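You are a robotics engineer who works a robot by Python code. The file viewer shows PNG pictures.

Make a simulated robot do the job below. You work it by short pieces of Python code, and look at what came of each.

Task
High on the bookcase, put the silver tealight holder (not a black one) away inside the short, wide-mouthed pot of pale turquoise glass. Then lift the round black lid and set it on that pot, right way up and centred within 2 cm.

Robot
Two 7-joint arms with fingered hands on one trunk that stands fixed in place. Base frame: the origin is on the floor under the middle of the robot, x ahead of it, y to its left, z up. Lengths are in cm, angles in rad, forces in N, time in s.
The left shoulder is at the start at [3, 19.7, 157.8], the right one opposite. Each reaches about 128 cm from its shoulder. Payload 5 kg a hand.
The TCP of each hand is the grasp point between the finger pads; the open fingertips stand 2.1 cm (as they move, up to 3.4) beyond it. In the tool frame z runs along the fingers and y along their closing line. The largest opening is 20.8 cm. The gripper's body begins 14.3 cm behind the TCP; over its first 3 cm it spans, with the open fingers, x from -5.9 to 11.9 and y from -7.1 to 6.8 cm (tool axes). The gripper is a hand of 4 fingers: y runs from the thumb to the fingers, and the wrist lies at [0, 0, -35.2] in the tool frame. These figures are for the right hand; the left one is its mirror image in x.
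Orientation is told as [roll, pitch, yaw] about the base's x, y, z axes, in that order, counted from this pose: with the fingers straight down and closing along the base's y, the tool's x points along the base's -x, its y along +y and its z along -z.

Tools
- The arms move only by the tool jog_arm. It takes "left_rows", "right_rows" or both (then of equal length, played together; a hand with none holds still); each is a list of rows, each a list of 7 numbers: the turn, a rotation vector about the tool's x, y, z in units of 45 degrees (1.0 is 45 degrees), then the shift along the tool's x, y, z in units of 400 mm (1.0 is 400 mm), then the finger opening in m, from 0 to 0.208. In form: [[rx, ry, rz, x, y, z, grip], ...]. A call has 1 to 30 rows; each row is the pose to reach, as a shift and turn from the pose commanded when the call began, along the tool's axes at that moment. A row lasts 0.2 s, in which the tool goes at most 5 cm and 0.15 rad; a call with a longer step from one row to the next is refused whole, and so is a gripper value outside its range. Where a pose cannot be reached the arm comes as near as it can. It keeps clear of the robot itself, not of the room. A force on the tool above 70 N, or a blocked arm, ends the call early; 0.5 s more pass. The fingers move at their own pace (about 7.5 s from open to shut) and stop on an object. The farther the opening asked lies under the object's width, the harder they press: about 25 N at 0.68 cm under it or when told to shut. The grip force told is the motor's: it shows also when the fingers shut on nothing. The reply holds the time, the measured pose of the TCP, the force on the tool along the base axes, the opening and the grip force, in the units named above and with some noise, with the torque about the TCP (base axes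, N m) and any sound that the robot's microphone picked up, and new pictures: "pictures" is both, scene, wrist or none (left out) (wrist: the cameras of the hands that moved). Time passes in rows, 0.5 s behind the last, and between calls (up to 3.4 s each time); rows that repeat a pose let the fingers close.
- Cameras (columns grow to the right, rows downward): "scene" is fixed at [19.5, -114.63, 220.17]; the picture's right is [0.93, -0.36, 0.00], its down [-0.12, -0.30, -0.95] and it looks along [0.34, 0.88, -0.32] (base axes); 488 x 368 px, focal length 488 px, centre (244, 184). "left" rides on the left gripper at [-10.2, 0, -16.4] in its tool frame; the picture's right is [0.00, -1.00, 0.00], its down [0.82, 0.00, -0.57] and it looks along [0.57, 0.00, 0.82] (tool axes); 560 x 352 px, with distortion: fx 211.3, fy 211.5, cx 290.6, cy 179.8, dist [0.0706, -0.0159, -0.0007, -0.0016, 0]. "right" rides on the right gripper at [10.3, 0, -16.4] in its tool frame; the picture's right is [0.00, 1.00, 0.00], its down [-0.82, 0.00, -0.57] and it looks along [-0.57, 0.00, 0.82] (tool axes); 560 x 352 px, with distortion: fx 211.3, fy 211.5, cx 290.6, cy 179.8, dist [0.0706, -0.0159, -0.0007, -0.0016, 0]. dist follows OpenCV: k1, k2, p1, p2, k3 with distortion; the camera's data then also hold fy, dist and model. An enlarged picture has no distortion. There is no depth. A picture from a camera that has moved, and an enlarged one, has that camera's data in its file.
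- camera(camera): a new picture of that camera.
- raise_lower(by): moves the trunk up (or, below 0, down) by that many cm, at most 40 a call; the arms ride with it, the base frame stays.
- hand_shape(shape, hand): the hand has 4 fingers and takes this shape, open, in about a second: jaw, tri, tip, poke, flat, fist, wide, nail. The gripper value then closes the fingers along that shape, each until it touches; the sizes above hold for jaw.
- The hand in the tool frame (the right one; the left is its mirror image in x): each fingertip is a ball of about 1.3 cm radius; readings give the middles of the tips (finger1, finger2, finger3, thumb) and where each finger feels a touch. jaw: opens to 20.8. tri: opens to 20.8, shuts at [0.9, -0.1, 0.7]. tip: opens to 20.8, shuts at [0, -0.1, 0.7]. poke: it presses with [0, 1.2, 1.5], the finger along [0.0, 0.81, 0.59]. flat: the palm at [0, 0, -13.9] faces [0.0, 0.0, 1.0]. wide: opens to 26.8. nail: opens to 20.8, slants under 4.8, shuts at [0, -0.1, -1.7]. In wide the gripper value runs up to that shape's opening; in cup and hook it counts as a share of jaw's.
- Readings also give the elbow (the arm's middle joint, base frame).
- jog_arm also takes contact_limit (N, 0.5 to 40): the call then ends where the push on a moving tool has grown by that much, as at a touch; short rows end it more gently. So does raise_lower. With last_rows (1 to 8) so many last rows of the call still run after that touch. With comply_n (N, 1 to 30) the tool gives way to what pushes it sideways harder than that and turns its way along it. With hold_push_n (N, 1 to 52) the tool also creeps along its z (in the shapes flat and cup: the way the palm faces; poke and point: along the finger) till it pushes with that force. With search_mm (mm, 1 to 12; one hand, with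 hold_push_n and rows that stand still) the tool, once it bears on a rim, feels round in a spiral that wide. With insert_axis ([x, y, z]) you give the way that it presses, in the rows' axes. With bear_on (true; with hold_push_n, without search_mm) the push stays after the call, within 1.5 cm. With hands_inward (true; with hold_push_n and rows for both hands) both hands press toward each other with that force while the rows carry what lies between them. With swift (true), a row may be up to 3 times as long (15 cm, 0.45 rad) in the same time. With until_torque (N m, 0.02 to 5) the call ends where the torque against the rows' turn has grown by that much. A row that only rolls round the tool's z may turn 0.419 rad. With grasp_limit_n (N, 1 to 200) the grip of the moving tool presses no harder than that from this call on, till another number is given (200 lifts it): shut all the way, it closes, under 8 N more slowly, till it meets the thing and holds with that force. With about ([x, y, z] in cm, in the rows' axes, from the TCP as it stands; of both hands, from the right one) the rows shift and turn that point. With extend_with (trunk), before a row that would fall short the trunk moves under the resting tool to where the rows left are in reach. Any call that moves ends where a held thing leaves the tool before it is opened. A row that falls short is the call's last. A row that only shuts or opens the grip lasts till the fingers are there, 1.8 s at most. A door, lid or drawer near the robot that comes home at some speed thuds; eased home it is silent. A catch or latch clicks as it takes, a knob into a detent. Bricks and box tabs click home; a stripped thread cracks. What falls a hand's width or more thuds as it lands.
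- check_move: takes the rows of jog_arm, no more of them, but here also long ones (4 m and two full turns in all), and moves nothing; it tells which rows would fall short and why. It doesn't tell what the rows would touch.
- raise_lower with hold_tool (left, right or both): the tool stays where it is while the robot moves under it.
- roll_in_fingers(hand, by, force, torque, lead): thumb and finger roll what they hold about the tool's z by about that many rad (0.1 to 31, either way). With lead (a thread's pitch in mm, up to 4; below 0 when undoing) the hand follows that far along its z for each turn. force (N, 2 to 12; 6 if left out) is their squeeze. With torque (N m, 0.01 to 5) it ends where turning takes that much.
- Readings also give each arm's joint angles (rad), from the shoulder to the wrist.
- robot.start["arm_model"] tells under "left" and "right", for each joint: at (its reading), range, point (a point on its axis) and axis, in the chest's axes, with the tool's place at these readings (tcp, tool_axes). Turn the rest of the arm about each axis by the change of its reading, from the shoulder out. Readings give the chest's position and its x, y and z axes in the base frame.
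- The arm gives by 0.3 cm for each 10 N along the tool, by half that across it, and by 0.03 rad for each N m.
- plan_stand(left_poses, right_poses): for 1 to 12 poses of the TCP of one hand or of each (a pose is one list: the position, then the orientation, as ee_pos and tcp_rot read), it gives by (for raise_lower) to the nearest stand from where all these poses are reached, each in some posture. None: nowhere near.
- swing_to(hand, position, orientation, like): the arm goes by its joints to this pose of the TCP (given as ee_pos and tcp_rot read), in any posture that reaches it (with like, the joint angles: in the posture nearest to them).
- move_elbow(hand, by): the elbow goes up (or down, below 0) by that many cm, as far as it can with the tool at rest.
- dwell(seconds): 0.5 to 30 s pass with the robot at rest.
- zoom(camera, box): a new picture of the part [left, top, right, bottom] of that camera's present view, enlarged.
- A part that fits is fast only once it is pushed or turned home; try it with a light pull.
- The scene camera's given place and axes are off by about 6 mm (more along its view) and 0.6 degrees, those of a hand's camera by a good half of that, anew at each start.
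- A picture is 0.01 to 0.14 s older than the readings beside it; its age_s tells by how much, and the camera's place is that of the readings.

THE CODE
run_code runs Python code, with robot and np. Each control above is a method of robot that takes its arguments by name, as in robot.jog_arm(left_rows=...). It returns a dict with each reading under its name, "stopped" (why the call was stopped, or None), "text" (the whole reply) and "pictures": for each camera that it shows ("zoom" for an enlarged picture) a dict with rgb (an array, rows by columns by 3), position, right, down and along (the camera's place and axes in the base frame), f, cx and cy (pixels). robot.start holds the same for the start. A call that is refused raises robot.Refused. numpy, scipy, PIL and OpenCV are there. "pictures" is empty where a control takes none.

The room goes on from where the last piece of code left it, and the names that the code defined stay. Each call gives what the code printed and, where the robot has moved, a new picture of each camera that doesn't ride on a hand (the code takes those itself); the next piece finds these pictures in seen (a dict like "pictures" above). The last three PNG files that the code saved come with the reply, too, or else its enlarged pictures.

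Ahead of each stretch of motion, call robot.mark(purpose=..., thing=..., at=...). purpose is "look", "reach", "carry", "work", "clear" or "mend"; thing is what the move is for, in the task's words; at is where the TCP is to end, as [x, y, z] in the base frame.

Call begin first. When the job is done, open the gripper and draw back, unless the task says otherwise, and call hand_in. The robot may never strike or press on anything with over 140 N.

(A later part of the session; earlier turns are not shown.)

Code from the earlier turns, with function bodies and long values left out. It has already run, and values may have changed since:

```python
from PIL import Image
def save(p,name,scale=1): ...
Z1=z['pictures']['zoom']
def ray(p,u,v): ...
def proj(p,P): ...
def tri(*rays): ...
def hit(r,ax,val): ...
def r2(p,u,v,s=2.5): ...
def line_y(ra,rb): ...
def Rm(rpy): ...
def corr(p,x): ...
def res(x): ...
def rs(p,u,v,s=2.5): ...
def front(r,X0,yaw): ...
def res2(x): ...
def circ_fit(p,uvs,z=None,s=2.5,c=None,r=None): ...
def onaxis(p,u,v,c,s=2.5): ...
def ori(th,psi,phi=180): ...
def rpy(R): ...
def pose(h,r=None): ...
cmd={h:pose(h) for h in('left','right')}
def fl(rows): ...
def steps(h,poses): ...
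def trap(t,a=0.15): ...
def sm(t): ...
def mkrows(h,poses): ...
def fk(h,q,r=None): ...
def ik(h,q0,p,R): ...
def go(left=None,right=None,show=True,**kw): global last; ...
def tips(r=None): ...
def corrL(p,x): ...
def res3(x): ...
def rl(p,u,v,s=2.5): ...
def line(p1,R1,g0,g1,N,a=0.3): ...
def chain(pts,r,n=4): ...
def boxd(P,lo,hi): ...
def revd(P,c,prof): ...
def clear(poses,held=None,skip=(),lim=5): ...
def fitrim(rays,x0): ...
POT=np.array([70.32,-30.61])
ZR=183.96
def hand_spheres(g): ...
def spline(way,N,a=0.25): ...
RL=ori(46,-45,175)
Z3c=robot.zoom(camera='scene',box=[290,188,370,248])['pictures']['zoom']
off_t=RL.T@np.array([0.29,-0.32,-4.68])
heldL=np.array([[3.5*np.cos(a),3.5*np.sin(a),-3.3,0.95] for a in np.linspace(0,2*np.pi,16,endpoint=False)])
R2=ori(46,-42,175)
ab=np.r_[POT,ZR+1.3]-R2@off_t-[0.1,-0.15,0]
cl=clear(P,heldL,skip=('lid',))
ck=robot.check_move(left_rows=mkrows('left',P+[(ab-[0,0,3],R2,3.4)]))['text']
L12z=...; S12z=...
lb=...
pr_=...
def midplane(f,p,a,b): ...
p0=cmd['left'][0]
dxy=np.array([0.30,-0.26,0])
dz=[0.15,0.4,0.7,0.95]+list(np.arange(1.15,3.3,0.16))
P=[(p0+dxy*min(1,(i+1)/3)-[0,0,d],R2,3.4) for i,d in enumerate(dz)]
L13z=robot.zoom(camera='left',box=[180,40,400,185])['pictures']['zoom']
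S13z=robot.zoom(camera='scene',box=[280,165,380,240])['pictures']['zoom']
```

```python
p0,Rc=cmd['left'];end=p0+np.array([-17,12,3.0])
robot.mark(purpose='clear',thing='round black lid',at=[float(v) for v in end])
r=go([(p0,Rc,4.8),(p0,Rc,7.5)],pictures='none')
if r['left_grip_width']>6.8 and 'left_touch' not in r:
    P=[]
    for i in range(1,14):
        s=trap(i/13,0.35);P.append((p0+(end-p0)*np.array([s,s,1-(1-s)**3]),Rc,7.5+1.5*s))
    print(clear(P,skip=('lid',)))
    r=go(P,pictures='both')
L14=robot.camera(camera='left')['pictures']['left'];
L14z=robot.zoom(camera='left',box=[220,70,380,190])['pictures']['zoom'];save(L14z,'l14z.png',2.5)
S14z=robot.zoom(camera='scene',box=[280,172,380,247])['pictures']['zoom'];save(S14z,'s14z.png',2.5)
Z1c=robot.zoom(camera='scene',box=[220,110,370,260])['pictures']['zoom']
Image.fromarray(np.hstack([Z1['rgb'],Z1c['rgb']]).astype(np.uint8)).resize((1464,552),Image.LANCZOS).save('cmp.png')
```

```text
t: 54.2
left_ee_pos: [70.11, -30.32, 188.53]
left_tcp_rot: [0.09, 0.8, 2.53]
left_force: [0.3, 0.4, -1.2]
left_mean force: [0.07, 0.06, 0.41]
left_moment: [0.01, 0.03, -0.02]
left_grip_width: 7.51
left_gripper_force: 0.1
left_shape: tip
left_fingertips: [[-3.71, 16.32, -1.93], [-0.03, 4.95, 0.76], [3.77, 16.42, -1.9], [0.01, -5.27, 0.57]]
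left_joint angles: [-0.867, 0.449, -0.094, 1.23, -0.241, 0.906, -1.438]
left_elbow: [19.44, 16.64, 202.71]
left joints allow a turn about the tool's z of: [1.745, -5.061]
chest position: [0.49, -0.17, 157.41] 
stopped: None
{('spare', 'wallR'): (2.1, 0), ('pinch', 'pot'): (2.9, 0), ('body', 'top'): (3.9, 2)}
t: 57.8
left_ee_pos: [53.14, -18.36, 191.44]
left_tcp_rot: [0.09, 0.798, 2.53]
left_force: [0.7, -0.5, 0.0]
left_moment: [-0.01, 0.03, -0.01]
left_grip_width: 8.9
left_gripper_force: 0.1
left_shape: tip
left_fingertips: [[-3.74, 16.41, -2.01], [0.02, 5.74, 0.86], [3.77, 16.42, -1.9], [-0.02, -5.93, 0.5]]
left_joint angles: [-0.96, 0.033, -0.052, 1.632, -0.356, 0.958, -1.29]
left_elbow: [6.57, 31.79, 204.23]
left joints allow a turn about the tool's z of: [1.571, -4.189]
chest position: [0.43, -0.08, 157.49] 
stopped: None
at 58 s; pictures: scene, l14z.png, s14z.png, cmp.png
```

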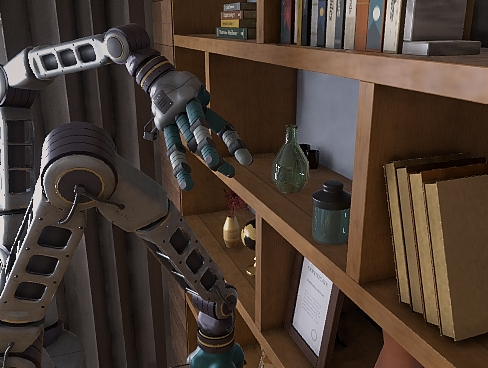

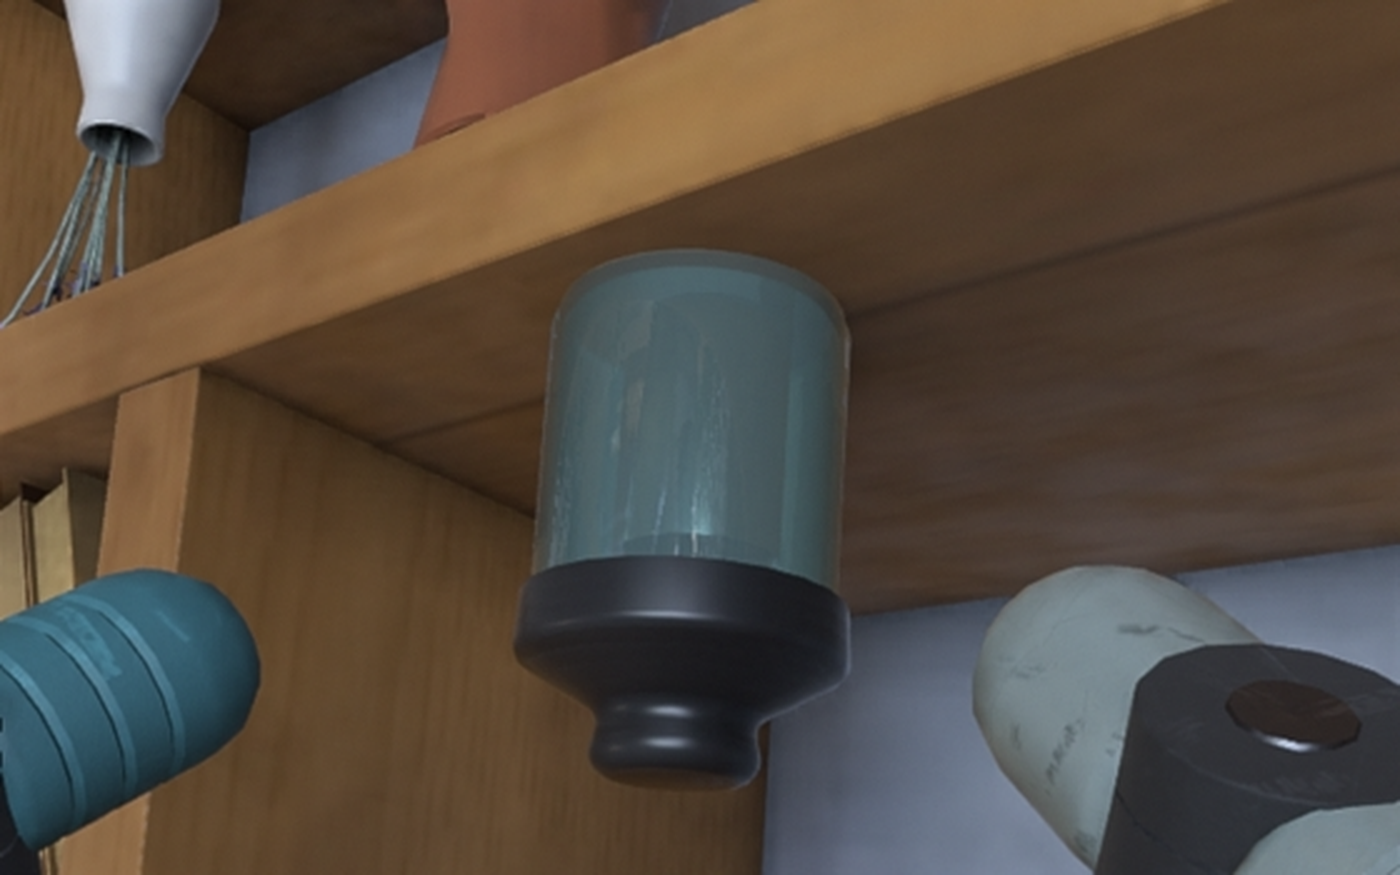

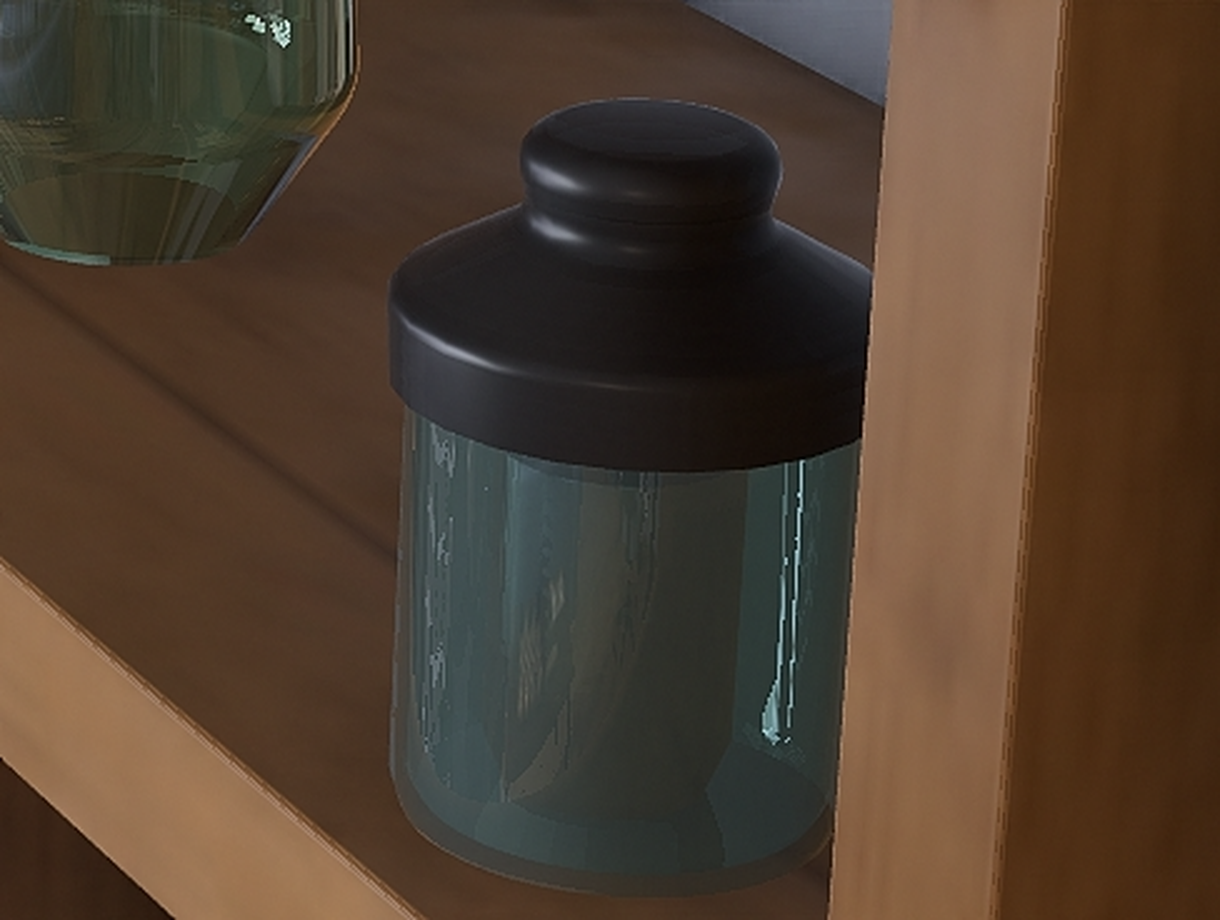

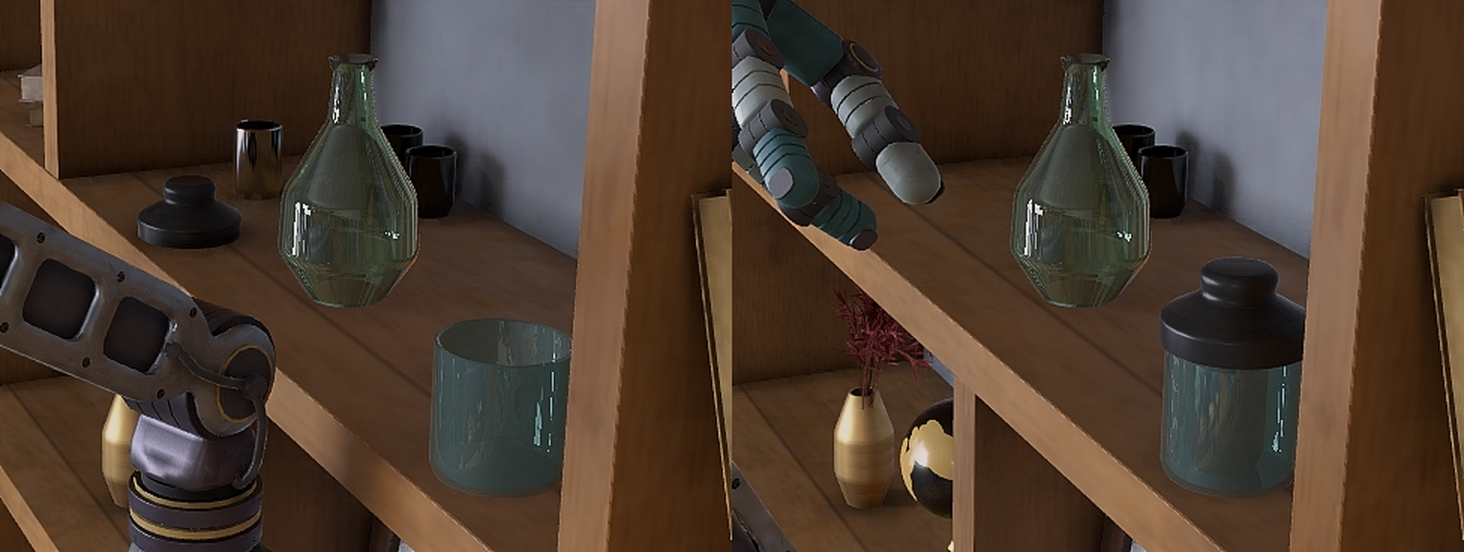

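```python
K2=tri(rl(L14z,674,777),rs(S14z,651,130));print(K2,'offset',K2[0][:2]-pr_[0][:2],np.linalg.norm(K2[0][:2]-pr_[0][:2]),'height over rim',K2[0][2]-ZR)
```

```text
(array([ 70.41, -30.36, 188.46]), [0.03, 0.03]) offset [0.05 0.21] 0.21094767415330756 height over rim 4.495619702588215
at 58 s; pictures: none, as the robot has not moved
```

Request:
hand_in()

```text
Handed in.
```

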